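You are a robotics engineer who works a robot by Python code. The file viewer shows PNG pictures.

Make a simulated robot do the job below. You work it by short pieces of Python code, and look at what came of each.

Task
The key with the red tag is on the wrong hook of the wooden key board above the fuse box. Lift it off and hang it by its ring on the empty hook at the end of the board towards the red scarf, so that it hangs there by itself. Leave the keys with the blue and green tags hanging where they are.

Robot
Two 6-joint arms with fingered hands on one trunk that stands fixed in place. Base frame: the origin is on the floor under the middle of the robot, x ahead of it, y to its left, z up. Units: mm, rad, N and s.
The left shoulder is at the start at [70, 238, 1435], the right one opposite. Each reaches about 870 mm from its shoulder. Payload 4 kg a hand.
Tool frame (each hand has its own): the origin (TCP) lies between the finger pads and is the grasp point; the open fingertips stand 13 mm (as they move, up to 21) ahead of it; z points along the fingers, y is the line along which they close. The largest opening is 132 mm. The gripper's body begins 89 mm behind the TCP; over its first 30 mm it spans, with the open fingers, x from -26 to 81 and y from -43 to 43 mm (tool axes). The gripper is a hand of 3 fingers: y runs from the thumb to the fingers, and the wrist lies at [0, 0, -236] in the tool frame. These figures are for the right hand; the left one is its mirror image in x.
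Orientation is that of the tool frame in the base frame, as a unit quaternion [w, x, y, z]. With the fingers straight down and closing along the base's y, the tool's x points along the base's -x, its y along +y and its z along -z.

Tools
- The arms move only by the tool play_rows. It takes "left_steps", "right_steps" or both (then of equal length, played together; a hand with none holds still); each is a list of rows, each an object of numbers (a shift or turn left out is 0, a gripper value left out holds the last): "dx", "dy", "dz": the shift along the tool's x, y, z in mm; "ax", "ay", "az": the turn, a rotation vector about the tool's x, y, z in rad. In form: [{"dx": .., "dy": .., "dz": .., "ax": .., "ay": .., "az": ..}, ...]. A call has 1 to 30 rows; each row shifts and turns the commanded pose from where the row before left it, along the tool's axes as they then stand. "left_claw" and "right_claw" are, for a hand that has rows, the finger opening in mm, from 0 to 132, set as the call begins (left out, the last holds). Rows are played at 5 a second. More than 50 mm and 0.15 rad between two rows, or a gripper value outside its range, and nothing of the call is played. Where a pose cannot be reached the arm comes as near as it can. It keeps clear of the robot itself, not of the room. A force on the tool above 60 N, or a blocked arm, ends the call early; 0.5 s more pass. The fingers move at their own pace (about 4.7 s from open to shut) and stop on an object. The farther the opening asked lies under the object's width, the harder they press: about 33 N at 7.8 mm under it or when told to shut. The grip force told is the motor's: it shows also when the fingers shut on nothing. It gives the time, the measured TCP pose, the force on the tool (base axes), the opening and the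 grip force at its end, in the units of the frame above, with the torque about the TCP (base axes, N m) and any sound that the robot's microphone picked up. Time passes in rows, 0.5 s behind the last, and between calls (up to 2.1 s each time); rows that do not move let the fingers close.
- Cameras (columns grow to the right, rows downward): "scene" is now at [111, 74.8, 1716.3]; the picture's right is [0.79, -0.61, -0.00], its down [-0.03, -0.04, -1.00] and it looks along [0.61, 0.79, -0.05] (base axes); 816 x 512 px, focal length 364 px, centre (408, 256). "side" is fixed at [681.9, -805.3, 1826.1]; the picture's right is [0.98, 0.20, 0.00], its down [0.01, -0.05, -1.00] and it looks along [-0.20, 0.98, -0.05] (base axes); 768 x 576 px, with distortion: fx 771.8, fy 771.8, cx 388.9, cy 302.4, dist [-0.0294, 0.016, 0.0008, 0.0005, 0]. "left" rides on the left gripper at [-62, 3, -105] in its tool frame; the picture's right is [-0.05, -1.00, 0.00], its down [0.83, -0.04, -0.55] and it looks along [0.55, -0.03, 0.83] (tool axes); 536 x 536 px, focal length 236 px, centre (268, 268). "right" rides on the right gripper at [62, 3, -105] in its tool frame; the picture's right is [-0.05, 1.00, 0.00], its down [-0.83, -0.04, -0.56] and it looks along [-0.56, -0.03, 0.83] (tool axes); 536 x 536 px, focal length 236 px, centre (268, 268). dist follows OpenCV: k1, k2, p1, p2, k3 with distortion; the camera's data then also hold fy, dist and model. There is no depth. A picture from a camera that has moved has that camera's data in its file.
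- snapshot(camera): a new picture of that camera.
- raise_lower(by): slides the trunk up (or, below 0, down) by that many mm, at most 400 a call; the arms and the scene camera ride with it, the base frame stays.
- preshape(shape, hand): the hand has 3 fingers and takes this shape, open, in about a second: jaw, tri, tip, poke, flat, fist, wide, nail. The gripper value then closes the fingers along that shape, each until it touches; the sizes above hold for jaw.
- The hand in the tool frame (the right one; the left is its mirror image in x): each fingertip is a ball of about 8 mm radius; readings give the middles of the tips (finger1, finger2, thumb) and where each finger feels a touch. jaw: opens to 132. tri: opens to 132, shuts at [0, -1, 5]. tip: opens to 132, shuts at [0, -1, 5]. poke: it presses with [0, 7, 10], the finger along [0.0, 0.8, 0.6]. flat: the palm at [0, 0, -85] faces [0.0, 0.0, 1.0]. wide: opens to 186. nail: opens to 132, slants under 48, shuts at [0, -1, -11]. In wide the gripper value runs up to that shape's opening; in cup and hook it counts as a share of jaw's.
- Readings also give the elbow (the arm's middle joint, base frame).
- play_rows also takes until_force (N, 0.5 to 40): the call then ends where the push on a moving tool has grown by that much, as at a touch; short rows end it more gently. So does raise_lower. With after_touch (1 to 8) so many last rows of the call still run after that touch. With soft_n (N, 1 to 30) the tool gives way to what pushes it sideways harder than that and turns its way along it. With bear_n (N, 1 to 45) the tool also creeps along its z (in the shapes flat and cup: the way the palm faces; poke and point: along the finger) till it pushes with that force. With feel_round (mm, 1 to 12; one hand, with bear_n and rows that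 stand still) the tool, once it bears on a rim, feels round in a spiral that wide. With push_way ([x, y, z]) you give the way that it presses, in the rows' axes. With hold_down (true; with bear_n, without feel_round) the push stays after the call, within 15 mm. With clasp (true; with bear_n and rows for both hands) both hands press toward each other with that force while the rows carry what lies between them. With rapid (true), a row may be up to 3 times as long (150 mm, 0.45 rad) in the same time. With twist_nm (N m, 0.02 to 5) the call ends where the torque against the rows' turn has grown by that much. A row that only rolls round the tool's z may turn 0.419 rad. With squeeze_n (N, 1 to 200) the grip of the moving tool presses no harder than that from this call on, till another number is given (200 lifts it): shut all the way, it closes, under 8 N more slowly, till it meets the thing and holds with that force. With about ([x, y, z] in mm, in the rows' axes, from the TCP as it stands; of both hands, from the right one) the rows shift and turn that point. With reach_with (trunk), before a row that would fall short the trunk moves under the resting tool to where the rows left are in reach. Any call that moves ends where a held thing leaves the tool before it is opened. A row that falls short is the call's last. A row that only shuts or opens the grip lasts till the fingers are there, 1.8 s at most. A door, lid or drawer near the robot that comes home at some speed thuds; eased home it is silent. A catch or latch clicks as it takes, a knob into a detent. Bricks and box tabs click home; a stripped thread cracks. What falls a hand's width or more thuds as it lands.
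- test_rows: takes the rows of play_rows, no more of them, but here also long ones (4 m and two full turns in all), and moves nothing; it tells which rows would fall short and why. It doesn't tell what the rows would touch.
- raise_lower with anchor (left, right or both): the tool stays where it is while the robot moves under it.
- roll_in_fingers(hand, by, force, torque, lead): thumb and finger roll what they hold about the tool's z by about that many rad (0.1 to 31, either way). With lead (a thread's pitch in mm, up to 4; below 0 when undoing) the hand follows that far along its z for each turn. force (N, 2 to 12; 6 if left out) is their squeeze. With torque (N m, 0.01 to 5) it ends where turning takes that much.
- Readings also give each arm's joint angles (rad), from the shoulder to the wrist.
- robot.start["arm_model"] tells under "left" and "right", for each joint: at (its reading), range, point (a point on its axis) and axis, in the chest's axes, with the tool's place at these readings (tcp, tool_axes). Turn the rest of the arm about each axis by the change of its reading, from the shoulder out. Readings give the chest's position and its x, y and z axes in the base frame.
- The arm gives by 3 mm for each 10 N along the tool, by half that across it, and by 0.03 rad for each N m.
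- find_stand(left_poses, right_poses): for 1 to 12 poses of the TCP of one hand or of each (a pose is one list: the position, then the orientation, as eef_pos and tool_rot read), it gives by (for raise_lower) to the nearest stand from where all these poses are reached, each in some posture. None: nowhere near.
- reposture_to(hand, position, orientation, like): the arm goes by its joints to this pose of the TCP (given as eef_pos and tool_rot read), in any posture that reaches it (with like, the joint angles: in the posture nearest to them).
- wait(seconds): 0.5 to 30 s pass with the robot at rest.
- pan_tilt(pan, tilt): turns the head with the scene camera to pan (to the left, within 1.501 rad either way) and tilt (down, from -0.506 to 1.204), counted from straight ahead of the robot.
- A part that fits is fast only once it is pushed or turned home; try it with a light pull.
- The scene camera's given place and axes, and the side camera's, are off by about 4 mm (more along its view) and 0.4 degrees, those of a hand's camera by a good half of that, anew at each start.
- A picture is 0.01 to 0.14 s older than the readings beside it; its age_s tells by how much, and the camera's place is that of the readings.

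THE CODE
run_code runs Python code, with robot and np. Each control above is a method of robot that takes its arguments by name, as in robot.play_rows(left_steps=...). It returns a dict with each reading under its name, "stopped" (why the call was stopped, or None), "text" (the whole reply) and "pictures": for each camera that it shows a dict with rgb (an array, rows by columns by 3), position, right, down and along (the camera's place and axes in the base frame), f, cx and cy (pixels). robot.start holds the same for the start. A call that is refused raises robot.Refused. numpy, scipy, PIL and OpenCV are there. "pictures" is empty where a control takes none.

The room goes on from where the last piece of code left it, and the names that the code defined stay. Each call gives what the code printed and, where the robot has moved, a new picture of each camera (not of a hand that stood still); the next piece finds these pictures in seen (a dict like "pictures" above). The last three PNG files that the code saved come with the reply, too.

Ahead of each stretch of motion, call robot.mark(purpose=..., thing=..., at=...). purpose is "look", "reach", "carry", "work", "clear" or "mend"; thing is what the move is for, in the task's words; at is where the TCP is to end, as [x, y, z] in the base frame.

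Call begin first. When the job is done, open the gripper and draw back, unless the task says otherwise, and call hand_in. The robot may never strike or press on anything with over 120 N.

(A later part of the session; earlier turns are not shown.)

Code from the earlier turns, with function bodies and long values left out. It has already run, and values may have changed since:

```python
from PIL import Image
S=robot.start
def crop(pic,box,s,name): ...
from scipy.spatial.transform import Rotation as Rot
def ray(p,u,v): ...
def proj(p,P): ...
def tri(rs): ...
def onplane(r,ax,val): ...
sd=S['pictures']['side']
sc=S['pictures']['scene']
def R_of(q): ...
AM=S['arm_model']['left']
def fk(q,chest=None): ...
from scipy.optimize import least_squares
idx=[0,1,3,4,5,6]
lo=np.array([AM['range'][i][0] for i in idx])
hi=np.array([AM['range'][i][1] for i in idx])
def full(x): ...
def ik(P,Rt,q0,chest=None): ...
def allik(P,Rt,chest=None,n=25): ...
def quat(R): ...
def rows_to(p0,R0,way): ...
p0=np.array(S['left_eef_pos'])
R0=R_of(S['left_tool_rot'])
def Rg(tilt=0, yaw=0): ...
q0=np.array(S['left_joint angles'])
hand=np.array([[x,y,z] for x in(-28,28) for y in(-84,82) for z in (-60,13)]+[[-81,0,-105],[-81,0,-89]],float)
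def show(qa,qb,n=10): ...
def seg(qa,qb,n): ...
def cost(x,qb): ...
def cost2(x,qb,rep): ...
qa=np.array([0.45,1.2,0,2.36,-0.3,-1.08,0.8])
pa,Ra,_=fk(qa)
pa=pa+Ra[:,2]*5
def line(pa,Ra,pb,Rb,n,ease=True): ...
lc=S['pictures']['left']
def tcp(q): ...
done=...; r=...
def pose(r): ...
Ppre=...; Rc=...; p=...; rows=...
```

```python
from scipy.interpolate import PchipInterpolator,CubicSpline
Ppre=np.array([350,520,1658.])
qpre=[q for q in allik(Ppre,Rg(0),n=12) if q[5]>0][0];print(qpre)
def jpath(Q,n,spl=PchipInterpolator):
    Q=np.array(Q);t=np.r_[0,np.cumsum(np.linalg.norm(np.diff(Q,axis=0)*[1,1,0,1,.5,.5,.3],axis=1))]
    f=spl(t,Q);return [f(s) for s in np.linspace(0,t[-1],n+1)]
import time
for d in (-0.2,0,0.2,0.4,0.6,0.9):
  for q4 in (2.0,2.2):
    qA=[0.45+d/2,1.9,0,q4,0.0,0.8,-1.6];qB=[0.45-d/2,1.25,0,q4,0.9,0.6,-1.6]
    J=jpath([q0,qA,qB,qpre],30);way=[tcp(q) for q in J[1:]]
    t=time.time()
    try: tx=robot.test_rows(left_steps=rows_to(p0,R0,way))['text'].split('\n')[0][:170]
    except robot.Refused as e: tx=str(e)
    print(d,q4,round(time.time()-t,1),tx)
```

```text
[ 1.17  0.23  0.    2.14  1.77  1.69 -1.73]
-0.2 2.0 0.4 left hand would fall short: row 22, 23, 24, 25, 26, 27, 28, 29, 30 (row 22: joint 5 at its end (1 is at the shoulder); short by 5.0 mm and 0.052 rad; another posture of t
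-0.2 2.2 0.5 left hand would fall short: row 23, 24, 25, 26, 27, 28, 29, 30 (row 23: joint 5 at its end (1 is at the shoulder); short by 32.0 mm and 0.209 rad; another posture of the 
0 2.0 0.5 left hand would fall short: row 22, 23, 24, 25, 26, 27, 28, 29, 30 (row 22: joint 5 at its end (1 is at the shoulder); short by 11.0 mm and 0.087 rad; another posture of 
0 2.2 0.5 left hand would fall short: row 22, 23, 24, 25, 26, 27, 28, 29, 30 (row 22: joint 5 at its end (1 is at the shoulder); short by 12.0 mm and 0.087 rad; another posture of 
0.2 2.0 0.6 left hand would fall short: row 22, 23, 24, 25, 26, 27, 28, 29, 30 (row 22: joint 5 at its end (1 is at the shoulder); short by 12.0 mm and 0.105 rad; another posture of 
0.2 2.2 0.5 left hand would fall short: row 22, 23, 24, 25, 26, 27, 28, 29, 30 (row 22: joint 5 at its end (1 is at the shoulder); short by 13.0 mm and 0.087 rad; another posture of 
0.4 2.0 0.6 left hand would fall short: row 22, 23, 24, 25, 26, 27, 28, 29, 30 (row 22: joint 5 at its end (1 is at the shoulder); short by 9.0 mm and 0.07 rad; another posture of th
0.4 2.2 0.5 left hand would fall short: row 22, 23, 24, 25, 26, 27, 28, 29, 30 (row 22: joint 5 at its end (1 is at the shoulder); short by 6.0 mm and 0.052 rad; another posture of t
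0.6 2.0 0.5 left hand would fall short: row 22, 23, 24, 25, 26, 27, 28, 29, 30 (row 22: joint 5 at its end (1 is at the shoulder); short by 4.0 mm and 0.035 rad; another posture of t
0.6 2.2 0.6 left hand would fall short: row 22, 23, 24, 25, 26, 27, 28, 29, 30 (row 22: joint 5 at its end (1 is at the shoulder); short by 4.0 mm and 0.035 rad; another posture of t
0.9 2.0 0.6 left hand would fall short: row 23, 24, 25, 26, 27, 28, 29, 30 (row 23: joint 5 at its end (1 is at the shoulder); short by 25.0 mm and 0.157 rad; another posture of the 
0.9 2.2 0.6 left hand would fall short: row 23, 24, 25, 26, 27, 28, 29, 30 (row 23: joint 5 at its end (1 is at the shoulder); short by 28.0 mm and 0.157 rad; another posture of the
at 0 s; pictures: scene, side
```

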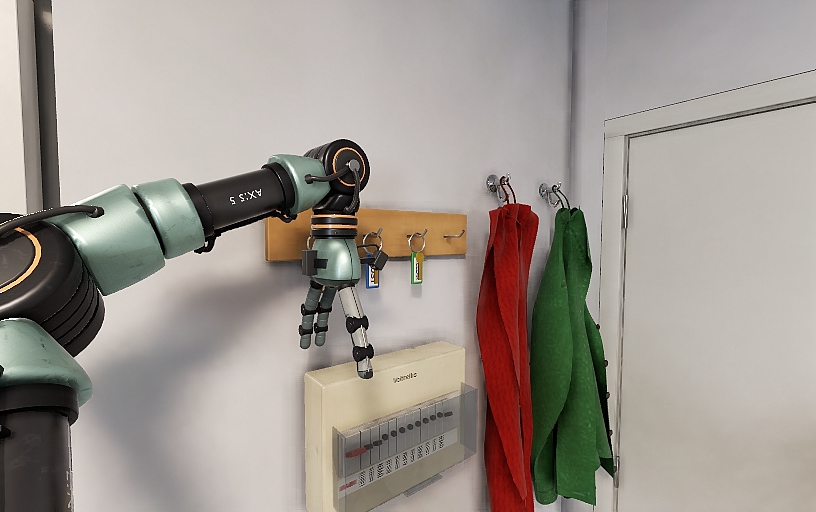

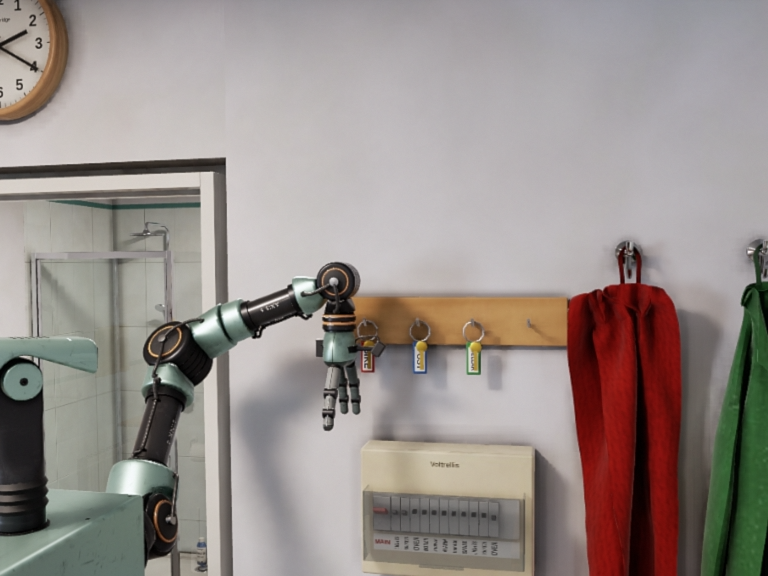

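```python
def mk(J,off):
    way=[]
    for q in J[1:]:
        P,Rr=tcp(q);Jp=fk(q)[2];u=Jp[3]-Jp[5];u/=np.linalg.norm(u)
        way.append((P+u*off*np.exp(-((q[1]-1.571)/0.35)**2),Rr))
    return way
for d in (0,0.3,0.6):
  for off in (-4,3,6,10,16):
    q4=2.1
    qA=[0.45+d/2,1.9,0,q4,0.0,0.8,-1.6];qB=[0.45-d/2,1.25,0,q4,0.9,0.6,-1.6]
    J=jpath([q0,qA,qB,qpre],30);way=mk(J,off)
    try: tx=robot.test_rows(left_steps=rows_to(p0,R0,way))['text'].split('\n')[0][:170]
    except robot.Refused as e: tx=str(e)
    print(d,off,tx)
```

```text
0 -4 left hand would fall short: row 22, 23, 24, 25, 26, 27, 28, 29, 30 (row 22: joint 5 at its end (1 is at the shoulder); short by 12.0 mm and 0.087 rad; another posture of 
0 3 left hand would fall short: row 22, 23, 24, 25, 26, 27, 28, 29, 30 (row 22: joint 5 at its end (1 is at the shoulder); short by 12.0 mm and 0.087 rad; another posture of 
0 6 left hand would fall short: row 14 (row 14: the arm can't take that pose from this posture; short by 19.0 mm and 0.175 rad; another posture of the arm reaches the last po
0 10 left hand would fall short: row 13, 14, 15 (row 13: the arm can't take that pose from this posture; short by 26.0 mm and 0.209 rad; another posture of the arm reaches the
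0 16 left hand would fall short: row 12, 13, 14, 15, 16 (row 12: the arm can't take that pose from this posture; short by 23.0 mm and 0.192 rad; another posture of the arm rea
0.3 -4 left hand would fall short: row 22, 23, 24, 25, 26, 27, 28, 29, 30 (row 22: joint 5 at its end (1 is at the shoulder); short by 13.0 mm and 0.087 rad; another posture of 
0.3 3 left hand would fall short: row 22, 23, 24, 25, 26, 27, 28, 29, 30 (row 22: joint 5 at its end (1 is at the shoulder); short by 12.0 mm and 0.087 rad; another posture of 
0.3 6 left hand would fall short: row 14 (row 14: the arm can't take that pose from this posture; short by 23.0 mm and 0.244 rad; another posture of the arm reaches the last po
0.3 10 left hand would fall short: row 13, 14, 15, 16 (row 13: the arm can't take that pose from this posture; short by 15.0 mm and 0.244 rad; another posture of the arm reaches
0.3 16 left hand would fall short: row 12, 13, 14, 15, 16, 17 (row 12: the arm can't take that pose from this posture; short by 12.0 mm and 0.227 rad; another posture of the arm
0.6 -4 left hand would fall short: row 22, 23, 24, 25, 26, 27, 28, 29, 30 (row 22: joint 5 at its end (1 is at the shoulder); short by 5.0 mm and 0.035 rad; another posture of t
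0.6 3 every row is in reach
0.6 6 left hand would fall short: row 14, 15 (row 14: the arm can't take that pose from this posture; short by 37.0 mm and 0.262 rad; another posture of the arm reaches the las
0.6 10 left hand would fall short: row 12, 13, 14, 15, 16, 17, 18 (row 12: the arm can't take that pose from this posture; short by 8.0 mm and 0.105 rad; another posture of the 
0.6 16 left hand would fall short: row 12, 13, 14, 15, 16, 17, 18, 19, 20 (row 12: the arm can't take that pose from this posture; short by 17.0 mm and 0.262 rad; another postur
at 0 s; pictures: scene, side
```

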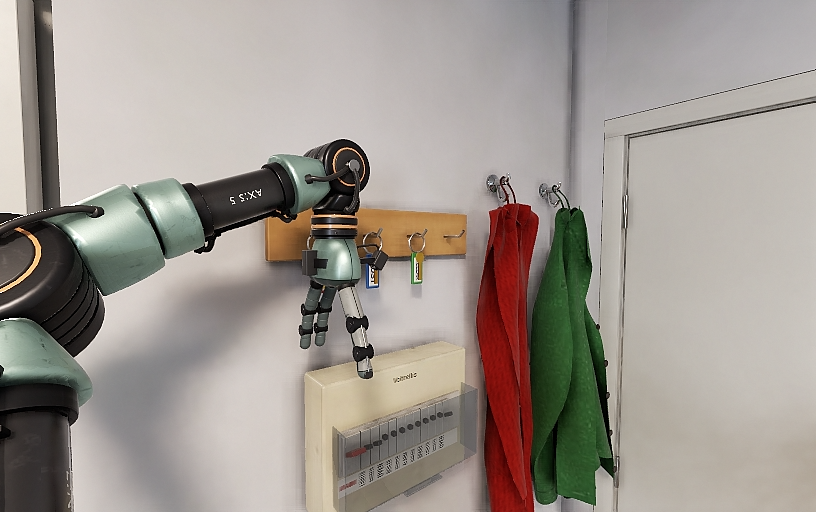

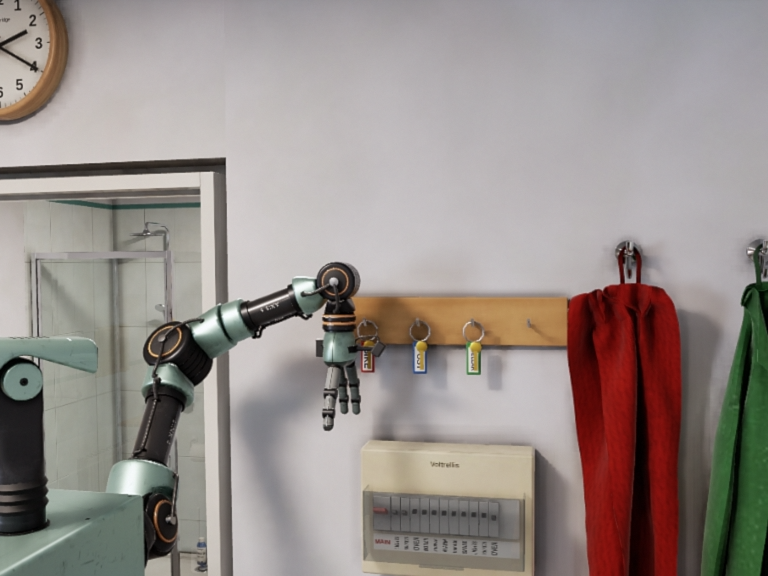

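```python
qB=np.array([0.5,1.0,0,2.3,-0.6,-1.0,0.8])
def ang(A,B): return Rot.from_matrix(A.T@B).magnitude()
best=None
for a7 in np.arange(-2,1,.05):
  for b7 in np.arange(-.5,2,.05):
    qA=np.array([0.3,1.88,0,1.95,-0.7,0.4,a7]);qB[6]=b7
    RA=tcp(qA)[1];RB=tcp(qB)[1]
    c=ang(R0,RA)+ang(RA,RB)+ang(RB,Rg(0))
    if best is None or c<best[0]: best=(c,qA.copy(),qB.copy())
print(best);_,qA,qB=best
PA,RA=tcp(qA)
q=q0
w1=line(p0,R0,PA,RA,16)
for P,Rr in w1:
    q,e=ik(P,Rr,q);H=P+hand@Rr.T;print(P.round(),q,round(e,1),'elb',fk(q)[2][3].round(),'wr',fk(q)[2][5].round(),H[:,1].max().round(),H[:,2].min().round())
print(robot.test_rows(left_steps=rows_to(p0,R0,w1))['text'])
show(q0,qA,6)
show(qA,qB,8)
```

```text
(4.369219848652797, array([ 0.3 ,  1.88,  0.  ,  1.95, -0.7 ,  0.4 , -2.  ]), array([ 0.5 ,  1.  ,  0.  ,  2.3 , -0.6 , -1.  ,  1.95]))
[ 332.  494. 1566.] [ 0.26  2.42  0.    1.44 -0.73  1.89 -1.67] 0.0 elb [  37.  451. 1676.] wr [ 322.  497. 1807.] 577.0 1550.0
[ 343.  486. 1565.] [ 0.28  2.41  0.    1.46 -0.71  1.83 -1.67] 0.0 elb [  33.  452. 1674.] wr [ 319.  495. 1805.] 571.0 1547.0
[ 356.  477. 1565.] [ 0.3   2.4   0.    1.49 -0.69  1.76 -1.67] 0.0 elb [  29.  455. 1671.] wr [ 315.  492. 1802.] 564.0 1543.0
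[ 372.  467. 1564.] [ 0.33  2.38  0.    1.53 -0.67  1.68 -1.66] 0.0 elb [  24.  459. 1666.] wr [ 311.  489. 1797.] 556.0 1539.0
[ 389.  456. 1564.] [ 0.36  2.35  0.    1.57 -0.66  1.58 -1.66] 0.0 elb [  19.  465. 1659.] wr [ 308.  486. 1789.] 547.0 1535.0
[ 408.  443. 1563.] [ 0.39  2.32  0.    1.62 -0.66  1.47 -1.66] 0.0 elb [  16.  473. 1650.] wr [ 305.  483. 1778.] 537.0 1531.0
[ 427.  430. 1562.] [ 0.42  2.27  0.    1.68 -0.67  1.36 -1.65] 0.0 elb [  14.  483. 1637.] wr [ 304.  481. 1764.] 526.0 1527.0
[ 447.  417. 1562.] [ 0.45  2.21  0.    1.73 -0.7   1.24 -1.65] 0.0 elb [  15.  496. 1622.] wr [ 305.  478. 1747.] 514.0 1524.0
[ 467.  404. 1561.] [ 0.47  2.14  0.    1.79 -0.74  1.13 -1.64] 0.0 elb [  19.  509. 1604.] wr [ 309.  476. 1728.] 503.0 1522.0
[ 487.  391. 1560.] [ 0.49  2.06  0.    1.84 -0.8   1.02 -1.64] 0.0 elb [  26.  521. 1583.] wr [ 314.  474. 1707.] 491.0 1521.0
[ 506.  378. 1560.] [ 0.49  1.98  0.    1.88 -0.86  0.92 -1.64] 0.0 elb [  37.  533. 1562.] wr [ 322.  471. 1686.] 480.0 1520.0
[ 523.  367. 1559.] [ 0.49  1.9   0.    1.91 -0.92  0.82 -1.65] 0.0 elb [  48.  541. 1543.] wr [ 331.  468. 1665.] 469.0 1520.0
[ 538.  356. 1559.] [ 0.46  1.85  0.    1.93 -0.95  0.71 -1.68] 0.0 elb [  57.  546. 1530.] wr [ 341.  466. 1645.] 459.0 1521.0
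[ 552.  347. 1558.] [ 0.41  1.84  0.    1.94 -0.92  0.6  -1.75] 0.0 elb [  63.  547. 1526.] wr [ 352.  463. 1627.] 450.0 1522.0
[ 563.  340. 1558.] [ 0.35  1.85  0.    1.95 -0.83  0.49 -1.86] 0.0 elb [  67.  546. 1531.] wr [ 361.  460. 1613.] 443.0 1523.0
[ 571.  335. 1557.] [ 0.3   1.88  0.    1.95 -0.7   0.4  -2.  ] 0.0 elb [  70.  543. 1539.] wr [ 368.  459. 1603.] 438.0 1524.0
every row is in reach
left fingertips at the last pose, as now bent (base frame): [[613.0, 394.0, 1566.0], [608.0, 395.0, 1543.0], [534.0, 267.0, 1562.0]]
0.0 [ 320.  497. 1570.] z [ 0. -0. -1.] elb [  35.  452. 1675.] wr [ 319.  497. 1806.] hand ymax 579.0 zmin 1552.0 dev 0.0
0.2 [ 380.  485. 1538.] z [ 0.2  -0.07 -0.98] elb [  39.  472. 1655.] wr [ 334.  503. 1768.] hand ymax 574.0 zmin 1510.0 dev 38.0
0.3 [ 436.  462. 1517.] z [ 0.38 -0.17 -0.91] elb [  44.  491. 1634.] wr [ 345.  503. 1731.] hand ymax 556.0 zmin 1483.0 dev 59.0
0.5 [ 485.  431. 1510.] z [ 0.55 -0.28 -0.79] elb [  50.  507. 1612.] wr [ 355.  498. 1696.] hand ymax 530.0 zmin 1472.0 dev 64.0
0.7 [ 523.  397. 1515.] z [ 0.68 -0.39 -0.62] elb [  56.  522. 1589.] wr [ 362.  488. 1662.] hand ymax 498.0 zmin 1476.0 dev 53.0
0.8 [ 551.  365. 1532.] z [ 0.78 -0.47 -0.42] elb [  63.  534. 1564.] wr [ 367.  475. 1631.] hand ymax 466.0 zmin 1495.0 dev 31.0
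1.0 [ 566.  338. 1558.] z [ 0.84 -0.51 -0.19] elb [  70.  543. 1539.] wr [ 368.  459. 1603.] hand ymax 438.0 zmin 1524.0 dev 0.0
0.0 [ 566.  338. 1558.] z [ 0.84 -0.51 -0.19] elb [  70.  543. 1539.] wr [ 368.  459. 1603.] hand ymax 438.0 zmin 1524.0 dev 0.0
0.1 [ 571.  330. 1589.] z [ 0.85 -0.52  0.03] elb [  78.  552. 1506.] wr [ 369.  452. 1583.] hand ymax 429.0 zmin 1517.0 dev 29.0
0.2 [ 569.  329. 1620.] z [ 0.85 -0.48  0.23] elb [  88.  557. 1474.] wr [ 369.  443. 1565.] hand ymax 446.0 zmin 1523.0 dev 51.0
0.4 [ 563.  337. 1648.] z [ 0.82 -0.4   0.41] elb [ 100.  559. 1441.] wr [ 369.  431. 1550.] hand ymax 443.0 zmin 1546.0 dev 65.0
0.5 [ 552.  351. 1671.] z [ 0.78 -0.28  0.56] elb [ 114.  556. 1410.] wr [ 368.  416. 1537.] hand ymax 451.0 zmin 1561.0 dev 69.0
0.6 [ 539.  371. 1686.] z [ 0.73 -0.13  0.67] elb [ 129.  549. 1379.] wr [ 367.  401. 1527.] hand ymax 465.0 zmin 1559.0 dev 64.0
0.8 [ 525.  395. 1692.] z [0.68 0.04 0.73] elb [ 145.  539. 1350.] wr [ 364.  384. 1519.] hand ymax 474.0 zmin 1582.0 dev 50.0
0.9 [ 511.  419. 1688.] z [0.64 0.22 0.74] elb [ 162.  525. 1324.] wr [ 360.  367. 1514.] hand ymax 462.0 zmin 1589.0 dev 28.0
1.0 [ 499.  442. 1674.] z [0.61 0.39 0.69] elb [ 179.  508. 1299.] wr [ 355.  350. 1510.] hand ymax 506.0 zmin 1582.0 dev 0.0
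at 0 s; pictures: scene, side
```

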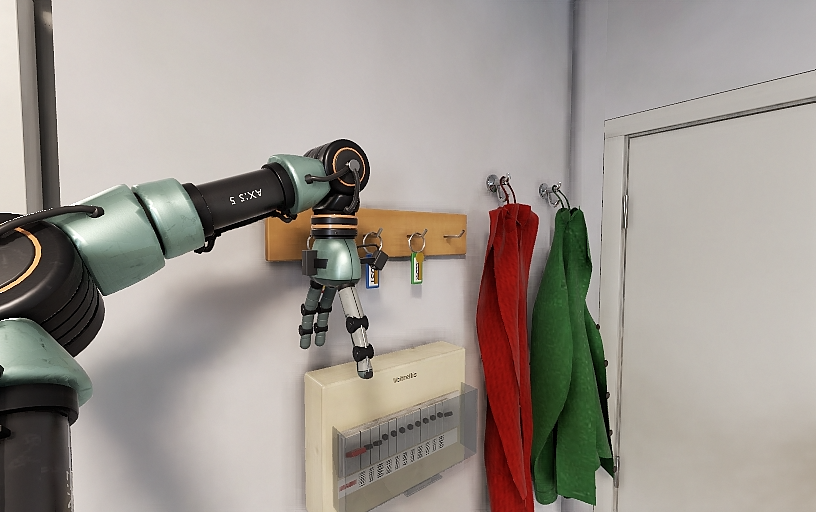

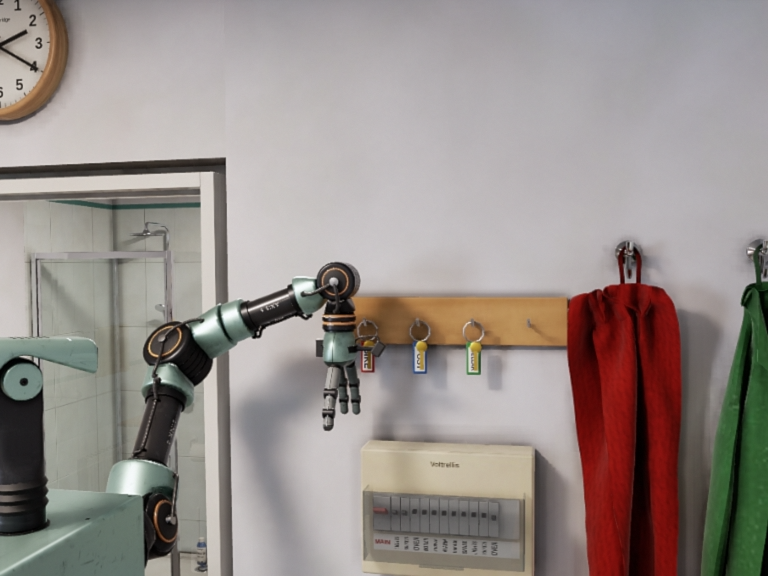

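```python
Rdn=np.array([[0,0,1],[1,0,0],[0,1,0]],float).T
def Rg(tilt=0,yaw=0):
    return Rot.from_euler('z',-yaw,degrees=True).as_matrix()@Rot.from_euler('x',tilt,degrees=True).as_matrix()@Rdn
for P,Rr in [((350,520,1658),Rg()),((350,604,1658),Rg()),((350,555,1685),Rg()),((650,555,1685),Rg(0,12)),((650,604,1665),Rg(0,12))]:
    print(P,[q for q in allik(P,Rr,n=12) if q[5]<0],robot.find_stand(left_poses=[list(P)+quat(Rr)])['by'])
qv=np.array([0.6,1.2,0,2.3,-0.45,-1.1,-2.2]);show(q0,qv,10)
P,Rr=tcp(qv);q=qv
for P_,R_ in line(P,Rr,Ppre,Rg(),12):
    q,e=ik(P_,R_,q);H=P_+hand@R_.T;print(P_.round(),q,round(e,1),'elb',fk(q)[2][3].round(),H[:,1].max().round())
```

```text
(350, 520, 1658) [array([ 1.17,  0.23,  0.  ,  2.14, -1.37, -1.69, -1.73])] 0.0
(350, 604, 1658) [array([ 1.11,  0.68,  0.  ,  2.06, -0.95, -1.87, -1.51]), array([ 0.22,  2.46,  0.  ,  2.06,  0.95, -1.87,  0.17])] 0.0
(350, 555, 1685) [array([ 1.25,  0.38,  0.  ,  2.05, -1.23, -1.74, -1.7 ])] 0.0
(650, 555, 1685) [array([ 1.52,  0.16,  0.  ,  0.97, -1.27, -1.36, -0.95])] 0.0
(650, 604, 1665) [array([ 1.49,  0.25,  0.  ,  0.96, -1.19, -1.3 , -0.93])] 0.0
0.0 [ 320.  497. 1570.] z [ 0. -0. -1.] elb [  35.  452. 1675.] wr [ 319.  497. 1806.] hand ymax 579.0 zmin 1552.0 dev 0.0
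0.1 [ 391.  480. 1541.] z [ 0.27 -0.13 -0.95] elb [  35.  479. 1647.] wr [ 327.  510. 1767.] hand ymax 571.0 zmin 1509.0 dev 72.0
0.2 [ 454.  450. 1536.] z [ 0.51 -0.28 -0.82] elb [  39.  503. 1617.] wr [ 335.  515. 1729.] hand ymax 547.0 zmin 1494.0 dev 125.0
0.3 [ 505.  414. 1553.] z [ 0.69 -0.41 -0.59] elb [  45.  523. 1585.] wr [ 342.  512. 1694.] hand ymax 514.0 zmin 1506.0 dev 157.0
0.4 [ 539.  383. 1588.] z [ 0.81 -0.5  -0.31] elb [  54.  539. 1551.] wr [ 348.  502. 1662.] hand ymax 482.0 zmin 1541.0 dev 168.0
0.5 [ 555.  362. 1634.] z [ 0.85 -0.52  0.  ] elb [  66.  550. 1517.] wr [ 353.  486. 1634.] hand ymax 465.0 zmin 1589.0 dev 158.0
0.6 [ 554.  358. 1681.] z [ 0.84 -0.45  0.3 ] elb [  80.  557. 1482.] wr [ 356.  465. 1610.] hand ymax 460.0 zmin 1618.0 dev 140.0
0.7 [ 540.  370. 1720.] z [ 0.78 -0.3   0.54] elb [  98.  559. 1449.] wr [ 355.  441. 1591.] hand ymax 466.0 zmin 1641.0 dev 115.0
0.8 [ 518.  395. 1743.] z [ 0.71 -0.09  0.7 ] elb [ 117.  556. 1416.] wr [ 351.  415. 1576.] hand ymax 479.0 zmin 1652.0 dev 84.0
0.9 [ 493.  428. 1744.] z [0.63 0.17 0.76] elb [ 138.  549. 1386.] wr [ 344.  388. 1566.] hand ymax 504.0 zmin 1647.0 dev 45.0
1.0 [ 469.  460. 1724.] z [0.58 0.42 0.7 ] elb [ 160.  537. 1358.] wr [ 332.  362. 1558.] hand ymax 531.0 zmin 1625.0 dev 0.0
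[ 466.  465. 1724.] [ 0.62  1.09  0.    2.3  -0.51 -1.11 -2.23] 0.0 elb [ 181.  522. 1334.] 531.0
[ 458.  469. 1720.] [ 0.65  0.95  0.    2.31 -0.61 -1.13 -2.25] 0.0 elb [ 207.  499. 1307.] 531.0
[ 448.  473. 1714.] [ 0.69  0.79  0.    2.31 -0.72 -1.15 -2.24] 0.0 elb [ 236.  467. 1282.] 531.0
[ 437.  479. 1707.] [ 0.73  0.64  0.    2.3  -0.86 -1.16 -2.21] 0.0 elb [ 264.  429. 1265.] 530.0
[ 424.  485. 1700.] [ 0.78  0.5   0.    2.28 -1.   -1.19 -2.16] 0.0 elb [ 289.  391. 1257.] 529.0
[ 411.  491. 1693.] [ 0.83  0.38  0.    2.26 -1.12 -1.23 -2.08] 0.0 elb [ 311.  358. 1259.] 529.0
[ 398.  497. 1685.] [ 0.9   0.3   0.    2.23 -1.22 -1.29 -2.  ] 0.0 elb [ 328.  333. 1269.] 528.0
[ 385.  503. 1678.] [ 0.96  0.25  0.    2.2  -1.29 -1.37 -1.92] 0.0 elb [ 342.  316. 1284.] 529.0
[ 374.  509. 1671.] [ 1.03  0.22  0.    2.18 -1.34 -1.47 -1.85] 0.0 elb [ 354.  308. 1301.] 529.0
[ 364.  514. 1666.] [ 1.09  0.22  0.    2.16 -1.36 -1.56 -1.79] 0.0 elb [ 361.  307. 1318.] 530.0
[ 355.  517. 1661.] [ 1.14  0.22  0.    2.15 -1.37 -1.64 -1.75] 0.0 elb [ 367.  309. 1333.] 532.0
[ 350.  520. 1658.] [ 1.17  0.23  0.    2.14 -1.37 -1.69 -1.73] 0.0 elb [ 369.  312. 1343.] 533.0
at 0 s; pictures: scene, side
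```

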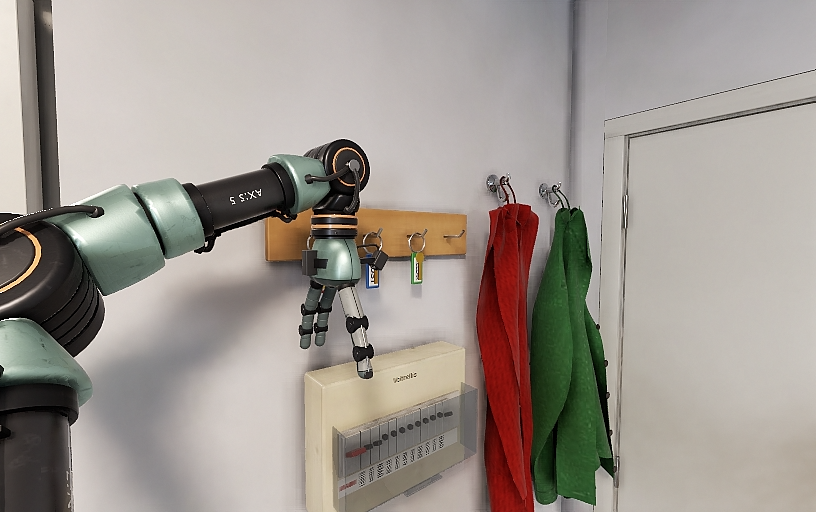

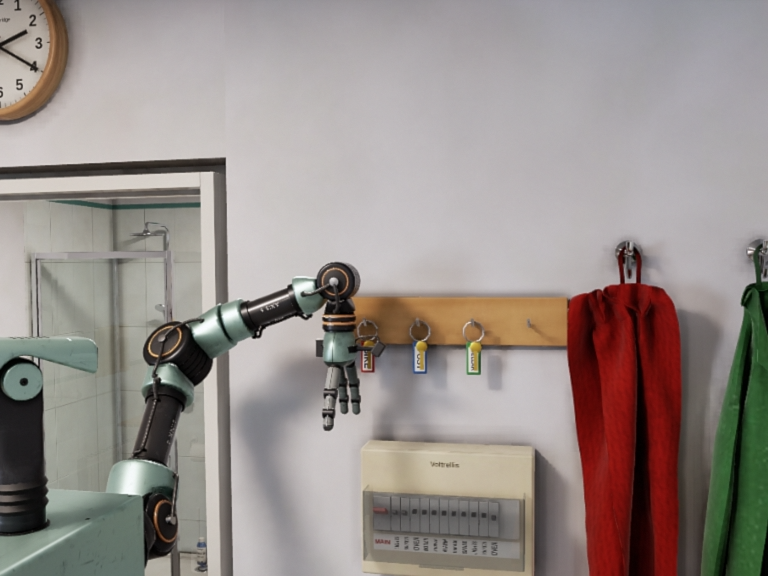

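```python
robot.mark(purpose="reach",thing="key with the red tag",at=[350,600,1658])
done=False
for qv in ([0.55,1.2,0,2.3,-0.45,-1.1,-2.2],[0.6,1.3,0,2.35,-0.2,-0.7,-2.3]):
    qv=np.array(qv);P,Rr=tcp(qv)
    try:
        r=robot.reposture_to(hand="left",position=[float(x) for x in P],orientation=quat(Rr),like=[float(x) for x in qv])
        print(r['text']);done=True;break
    except robot.Refused as e: print('refused',e)
if done:
    p,Rc=pose(r)
    rows=rows_to(p,Rc,line(p,Rc,Ppre,Rg(0),14))
    print(robot.test_rows(left_steps=rows)['text'])
```

```text
refused it found no way there; nothing moved
refused it found no way there; nothing moved
at 0 s; pictures: scene, side
```

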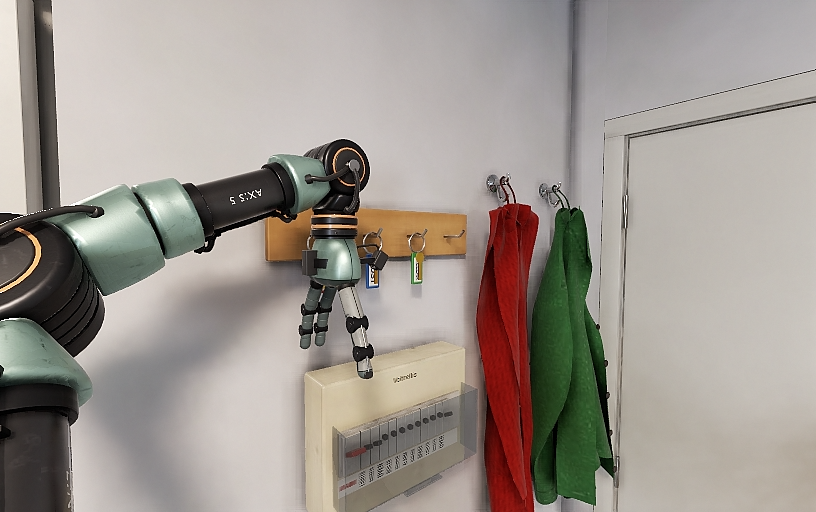

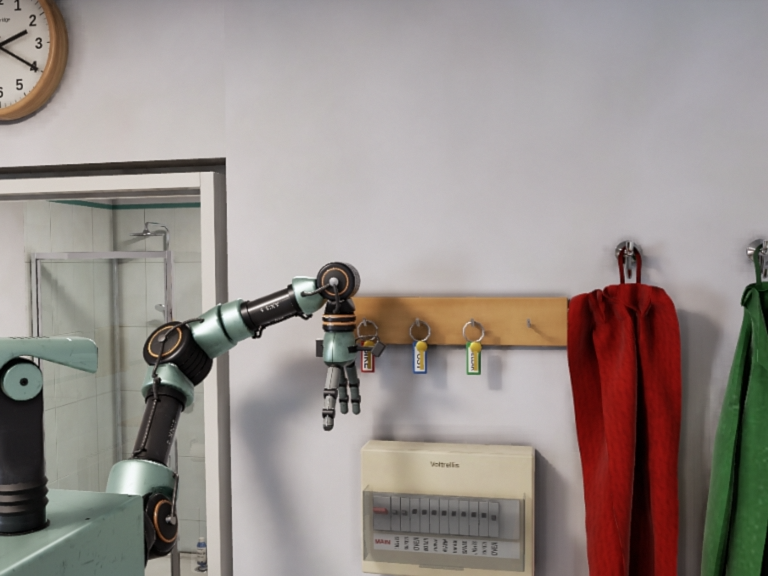

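```python
def cropg(pic,box,s,name,g=1.0):
    a=(255*(np.asarray(pic['rgb'])/255.)**g).astype(np.uint8)
    im=Image.fromarray(a).crop(box);im.resize((im.width*s,im.height*s),Image.BICUBIC).save(name)
cropg(sc,(0,0,140,230),5,'a.png',.6)
cropg(sd,(150,140,270,250),8,'b.png',.8)
cropg(lc,(140,100,300,450),4,'c.png',.8)
```

```text
at 0 s; pictures: a.png, b.png, c.png
```

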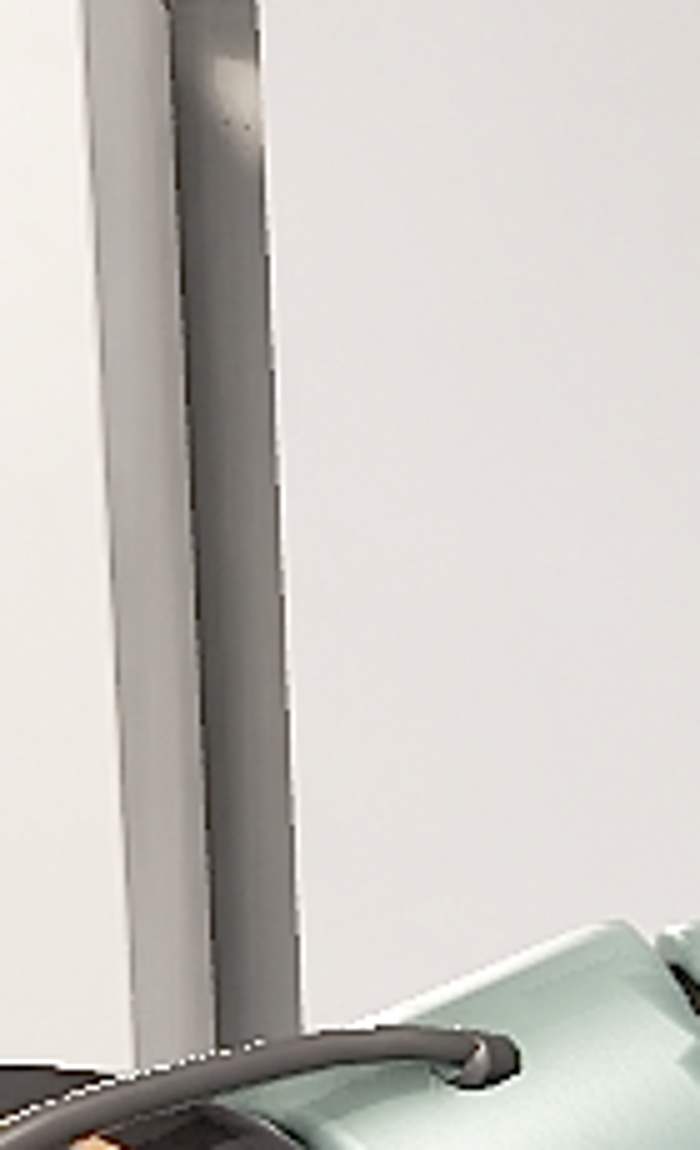

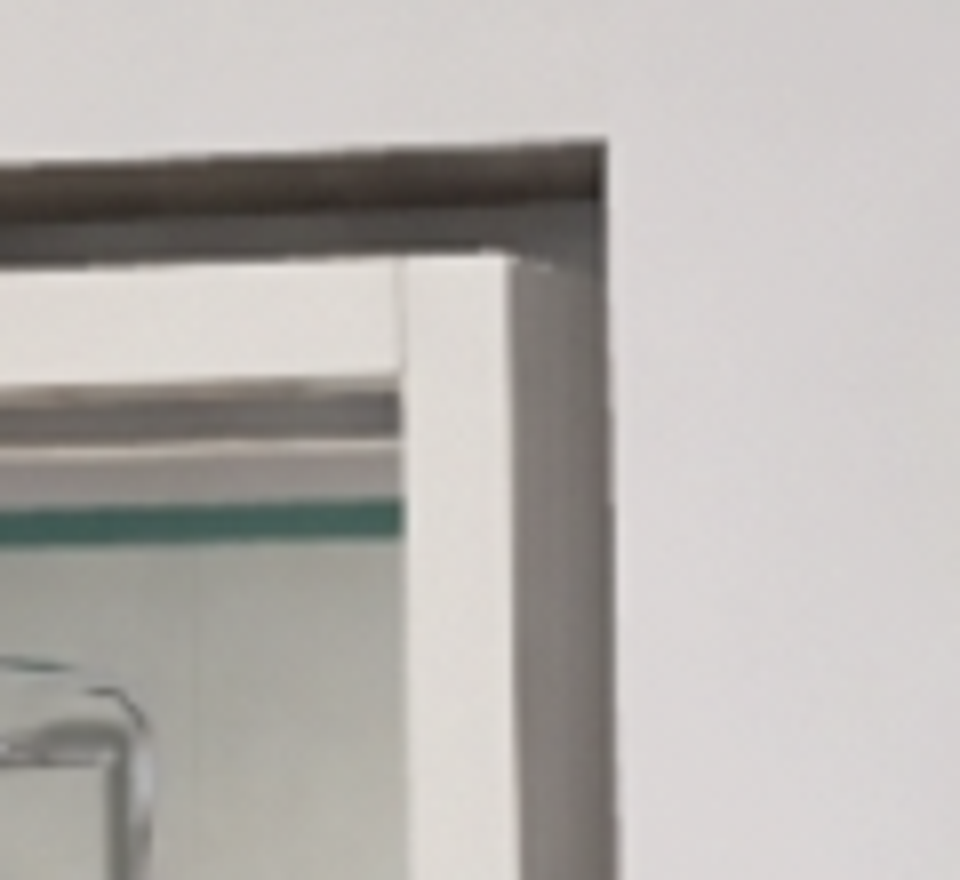

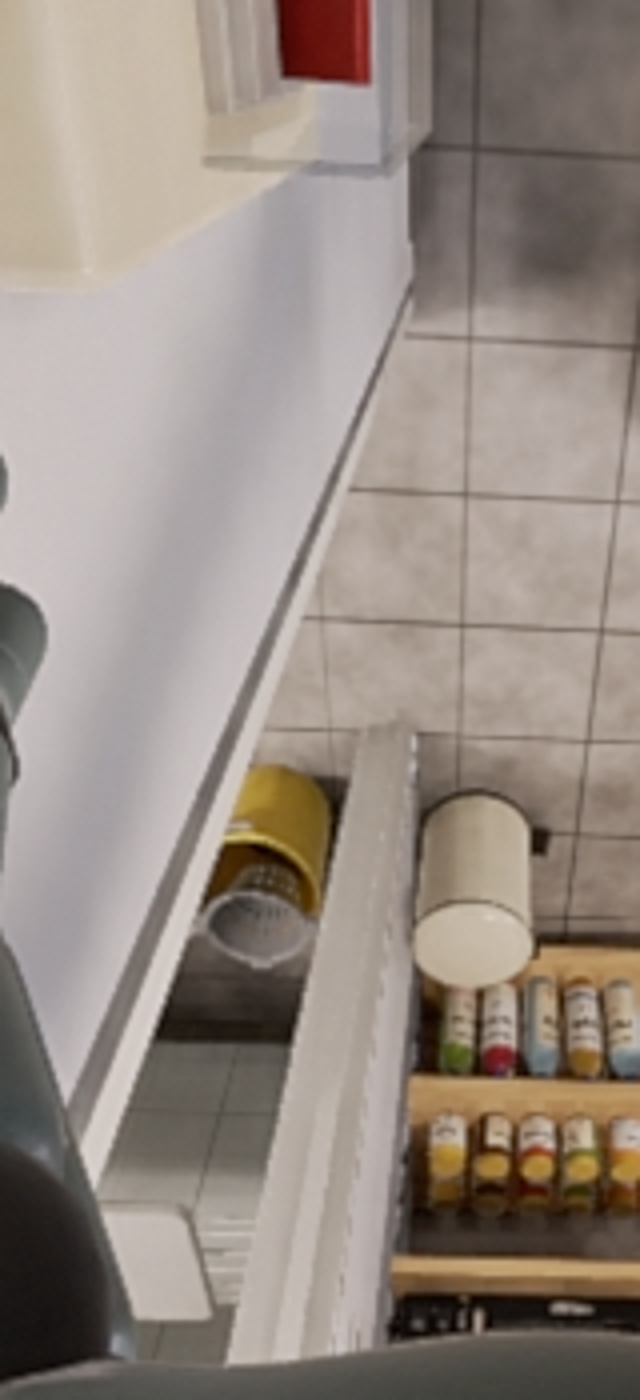

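```python
qpre=np.array([1.17,0.23,0,2.14,-1.37,-1.69,-1.73]);qpre,_=ik(Ppre,Rg(),qpre)
def short(tx):
    tx=tx.split('\n')[0]
    return tx.replace('left hand would fall short: ','').replace(' (1 is at the shoulder)','').replace("the arm can't take that pose from this posture",'cant').split('; another')[0][:130]
for d in (-0.15,0,0.15,0.3,0.5):
  for off in (0,2,3,4,5,6,8):
    qA=[0.45+d/2,1.95,0,2.1,-0.5,0,-2.1];qB=[0.45-d/2,1.2,0,2.25,-0.5,-0.9,-2.2]
    J=jpath([q0,qA,qB,qpre],30);way=mk(J,off)
    try: tx=robot.test_rows(left_steps=rows_to(p0,R0,way))['text']
    except robot.Refused as e: tx=str(e)
    print(d,off,short(tx))
```

```text
-0.15 0 row 11, 12, 13, 27, 28, 29, 30 (row 11: joint 6 at its end; short by 9.0 mm and 0.052 rad
-0.15 2 row 11, 12, 13, 27, 28, 29, 30 (row 11: joint 6 at its end; short by 8.0 mm and 0.052 rad
-0.15 3 row 11, 12, 27, 28, 29, 30 (row 11: joint 6 at its end; short by 8.0 mm and 0.052 rad
-0.15 4 row 11, 12, 27, 28, 29, 30 (row 11: joint 6 at its end; short by 7.0 mm and 0.052 rad
-0.15 5 row 11, 12 (row 11: joint 6 at its end; short by 6.0 mm and 0.035 rad
-0.15 6 row 11, 12, 16 (row 11: joint 6 at its end; short by 6.0 mm and 0.035 rad
-0.15 8 row 11, 12, 15, 16, 17 (row 11: cant; short by 7.0 mm and 0.035 rad
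0 0 row 11, 12, 13, 27, 28, 29, 30 (row 11: joint 6 at its end; short by 9.0 mm and 0.07 rad
0 2 row 11, 12, 13, 27, 28, 29, 30 (row 11: joint 6 at its end; short by 7.0 mm and 0.052 rad
0 3 row 11, 12, 13, 27, 28, 29, 30 (row 11: joint 6 at its end; short by 7.0 mm and 0.052 rad
0 4 row 11, 12, 13, 27, 28, 29, 30 (row 11: joint 6 at its end; short by 7.0 mm and 0.052 rad
0 5 row 11, 12, 13 (row 11: joint 6 at its end; short by 7.0 mm and 0.052 rad
0 6 row 11, 12 (row 11: joint 6 at its end; short by 6.0 mm and 0.035 rad
0 8 row 11, 15, 16, 17 (row 11: joint 6 at its end; short by 5.0 mm and 0.035 rad
0.15 0 row 11, 12, 13, 26, 27, 28, 29, 30 (row 11: joint 6 at its end; short by 12.0 mm and 0.087 rad
0.15 2 row 11, 12, 13, 26, 27, 28, 29, 30 (row 11: joint 6 at its end; short by 10.0 mm and 0.07 rad
0.15 3 row 11, 12, 13, 26, 27, 28, 29, 30 (row 11: joint 6 at its end; short by 10.0 mm and 0.07 rad
0.15 4 row 11, 12, 27, 28, 29, 30 (row 11: joint 6 at its end; short by 9.0 mm and 0.07 rad
0.15 5 row 11, 12 (row 11: joint 6 at its end; short by 9.0 mm and 0.07 rad
0.15 6 row 11 (row 11: joint 6 at its end; short by 7.0 mm and 0.052 rad
0.15 8 row 11, 15, 16 (row 11: joint 6 at its end; short by 7.0 mm and 0.052 rad
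0.3 0 row 11, 12, 13, 26, 27, 28, 29, 30 (row 11: joint 6 at its end; short by 14.0 mm and 0.105 rad
0.3 2 row 11, 12, 13 (row 11: joint 6 at its end; short by 12.0 mm and 0.087 rad
0.3 3 row 11, 12, 26, 27, 28, 29, 30 (row 11: joint 6 at its end; short by 12.0 mm and 0.087 rad
0.3 4 row 11, 12, 26, 27, 28, 29, 30 (row 11: joint 6 at its end; short by 12.0 mm and 0.087 rad
0.3 5 row 11, 12 (row 11: joint 6 at its end; short by 12.0 mm and 0.087 rad
0.3 6 row 11, 12, 16 (row 11: joint 6 at its end; short by 11.0 mm and 0.087 rad
0.3 8 row 11, 12, 14, 15, 16, 17 (row 11: joint 6 at its end; short by 10.0 mm and 0.07 rad
0.5 0 row 11, 12, 13 (row 11: joint 6 at its end; short by 15.0 mm and 0.14 rad
0.5 2 row 11, 12, 27, 28, 29, 30 (row 11: joint 6 at its end; short by 15.0 mm and 0.14 rad
0.5 3 row 11, 12, 27, 28, 29, 30 (row 11: joint 6 at its end; short by 15.0 mm and 0.14 rad
0.5 4 row 11, 12, 27, 28, 29, 30 (row 11: joint 6 at its end; short by 15.0 mm and 0.14 rad
0.5 5 row 11, 12 (row 11: joint 6 at its end; short by 14.0 mm and 0.14 rad
0.5 6 row 11, 12, 15 (row 11: joint 6 at its end; short by 14.0 mm and 0.14 rad
0.5 8 row 11, 12, 14, 15, 16, 17, 18, 19 (row 11: joint 6 at its end; short by 14.0 mm and 0.122 rad
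at 0 s; pictures: scene, side
```

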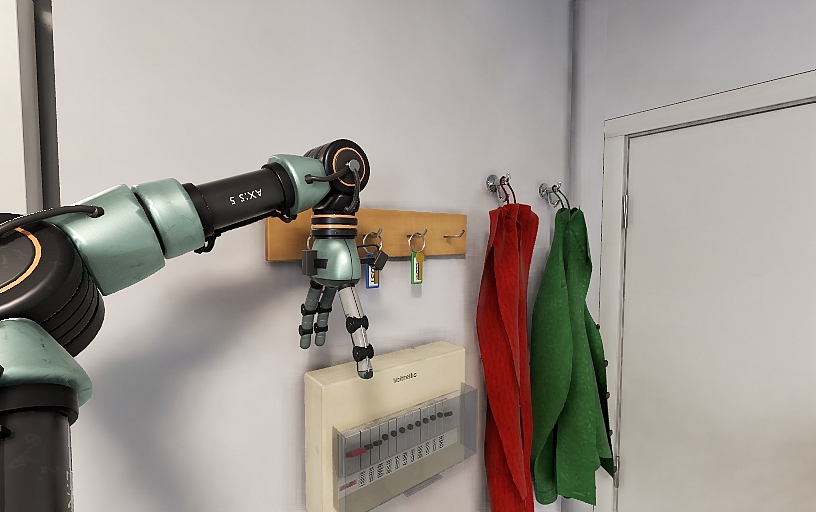

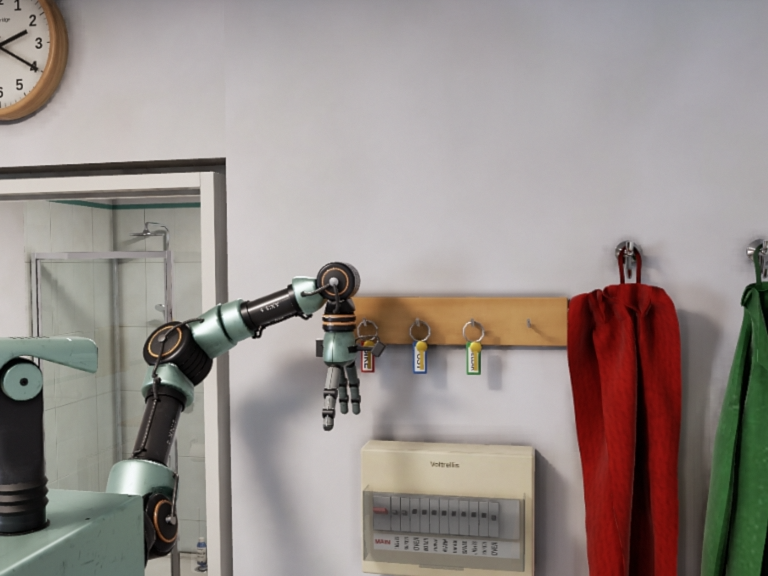

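```python
qat=np.array(AM['at'])
OFF=p0-fk(qat)[0];print(OFF,Rot.from_matrix(R0@fk(qat)[1].T).as_rotvec()*1000)
def tcp(q,chest=None):
    p,r,_=fk(q,chest);return p+OFF,Rot.from_matrix(r).as_matrix()
def ik(P,Rt,q0,chest=None):
    def f(x):
        p,r=tcp(full(x),chest)
        return np.r_[p-P,200*Rot.from_matrix(r@Rt.T).as_rotvec()]
    s=least_squares(f,np.clip(np.array(q0)[idx],lo+1e-4,hi-1e-4),bounds=(lo,hi))
    return full(s.x),np.linalg.norm(s.fun)
pm,Rm=tcp(qat)
qpre,_=ik(Ppre,Rg(),qpre)
for d in (-0.15,0.1,0.4):
  for off in (-4,-2,-1,0,1,2,3):
    qA=[0.45+d/2,1.95,0,2.1,-0.5,0,-2.1];qB=[0.45-d/2,1.2,0,2.25,-0.5,-0.9,-2.2]
    J=jpath([qat,qA,qB,qpre],30);way=mk(J,off)
    try: tx=robot.test_rows(left_steps=rows_to(pm,Rm,way))['text']
    except robot.Refused as e: tx=str(e)
    print(d,off,short(tx))
print(tx.split('\n')[1]);print([Ppre+Rg()@np.array(t) for t in S['left_fingertips']])
```

```text
[ 4.26  1.48 -3.76] [-1.9  1.3 -1.8]
-0.15 -4 row 11, 12, 13, 27, 28, 29, 30 (row 11: cant; short by 7.0 mm and 0.035 rad
-0.15 -2 row 27, 28, 29, 30 (row 27: joint 2 at its end; short by 17.0 mm and 0.175 rad
-0.15 -1 row 27, 28, 29, 30 (row 27: joint 2 at its end; short by 17.0 mm and 0.175 rad
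-0.15 0 row 27, 28, 29, 30 (row 27: joint 2 at its end; short by 17.0 mm and 0.175 rad
-0.15 1 row 27, 28, 29, 30 (row 27: joint 2 at its end; short by 17.0 mm and 0.175 rad
-0.15 2 every row is in reach
-0.15 3 row 16 (row 16: cant; short by 24.0 mm and 0.175 rad
0.1 -4 row 11, 12, 26, 27, 28, 29, 30 (row 11: joint 6 at its end; short by 5.0 mm and 0.035 rad
0.1 -2 row 11, 12, 26, 27, 28, 29, 30 (row 11: cant; short by 5.0 mm and 0.035 rad
0.1 -1 row 11, 26, 27, 28, 29, 30 (row 11: cant; short by 4.0 mm and 0.017 rad
0.1 0 row 26, 27, 28, 29, 30 (row 26: joint 2 at its end; short by 5.0 mm and 0.052 rad
0.1 1 row 26, 27, 28, 29, 30 (row 26: joint 2 at its end; short by 5.0 mm and 0.052 rad
0.1 2 every row is in reach
0.1 3 row 15 (row 15: cant; short by 15.0 mm and 0.105 rad
0.4 -4 row 11, 26, 27, 28, 29, 30 (row 11: cant; short by 9.0 mm and 0.07 rad
0.4 -2 row 11, 26, 27, 28, 29, 30 (row 11: cant; short by 8.0 mm and 0.07 rad
0.4 -1 row 11, 26, 27, 28, 29, 30 (row 11: cant; short by 7.0 mm and 0.052 rad
0.4 0 row 26, 27, 28, 29, 30 (row 26: joint 2 at its end; short by 6.0 mm and 0.052 rad
0.4 1 every row is in reach
0.4 2 every row is in reach
0.4 3 row 15, 16 (row 15: cant; short by 45.0 mm and 0.14 rad
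left fingertips at the last pose, as now bent (base frame): [[422.0, 523.0, 1648.0], [422.0, 523.0, 1672.0], [273.0, 522.0, 1660.0]]
[array([ 424.6,  524.8, 1646.6]), array([ 424.8,  525.4, 1669.7]), array([ 274.9,  523.8, 1658.4])]
at 0 s; pictures: scene, side
```

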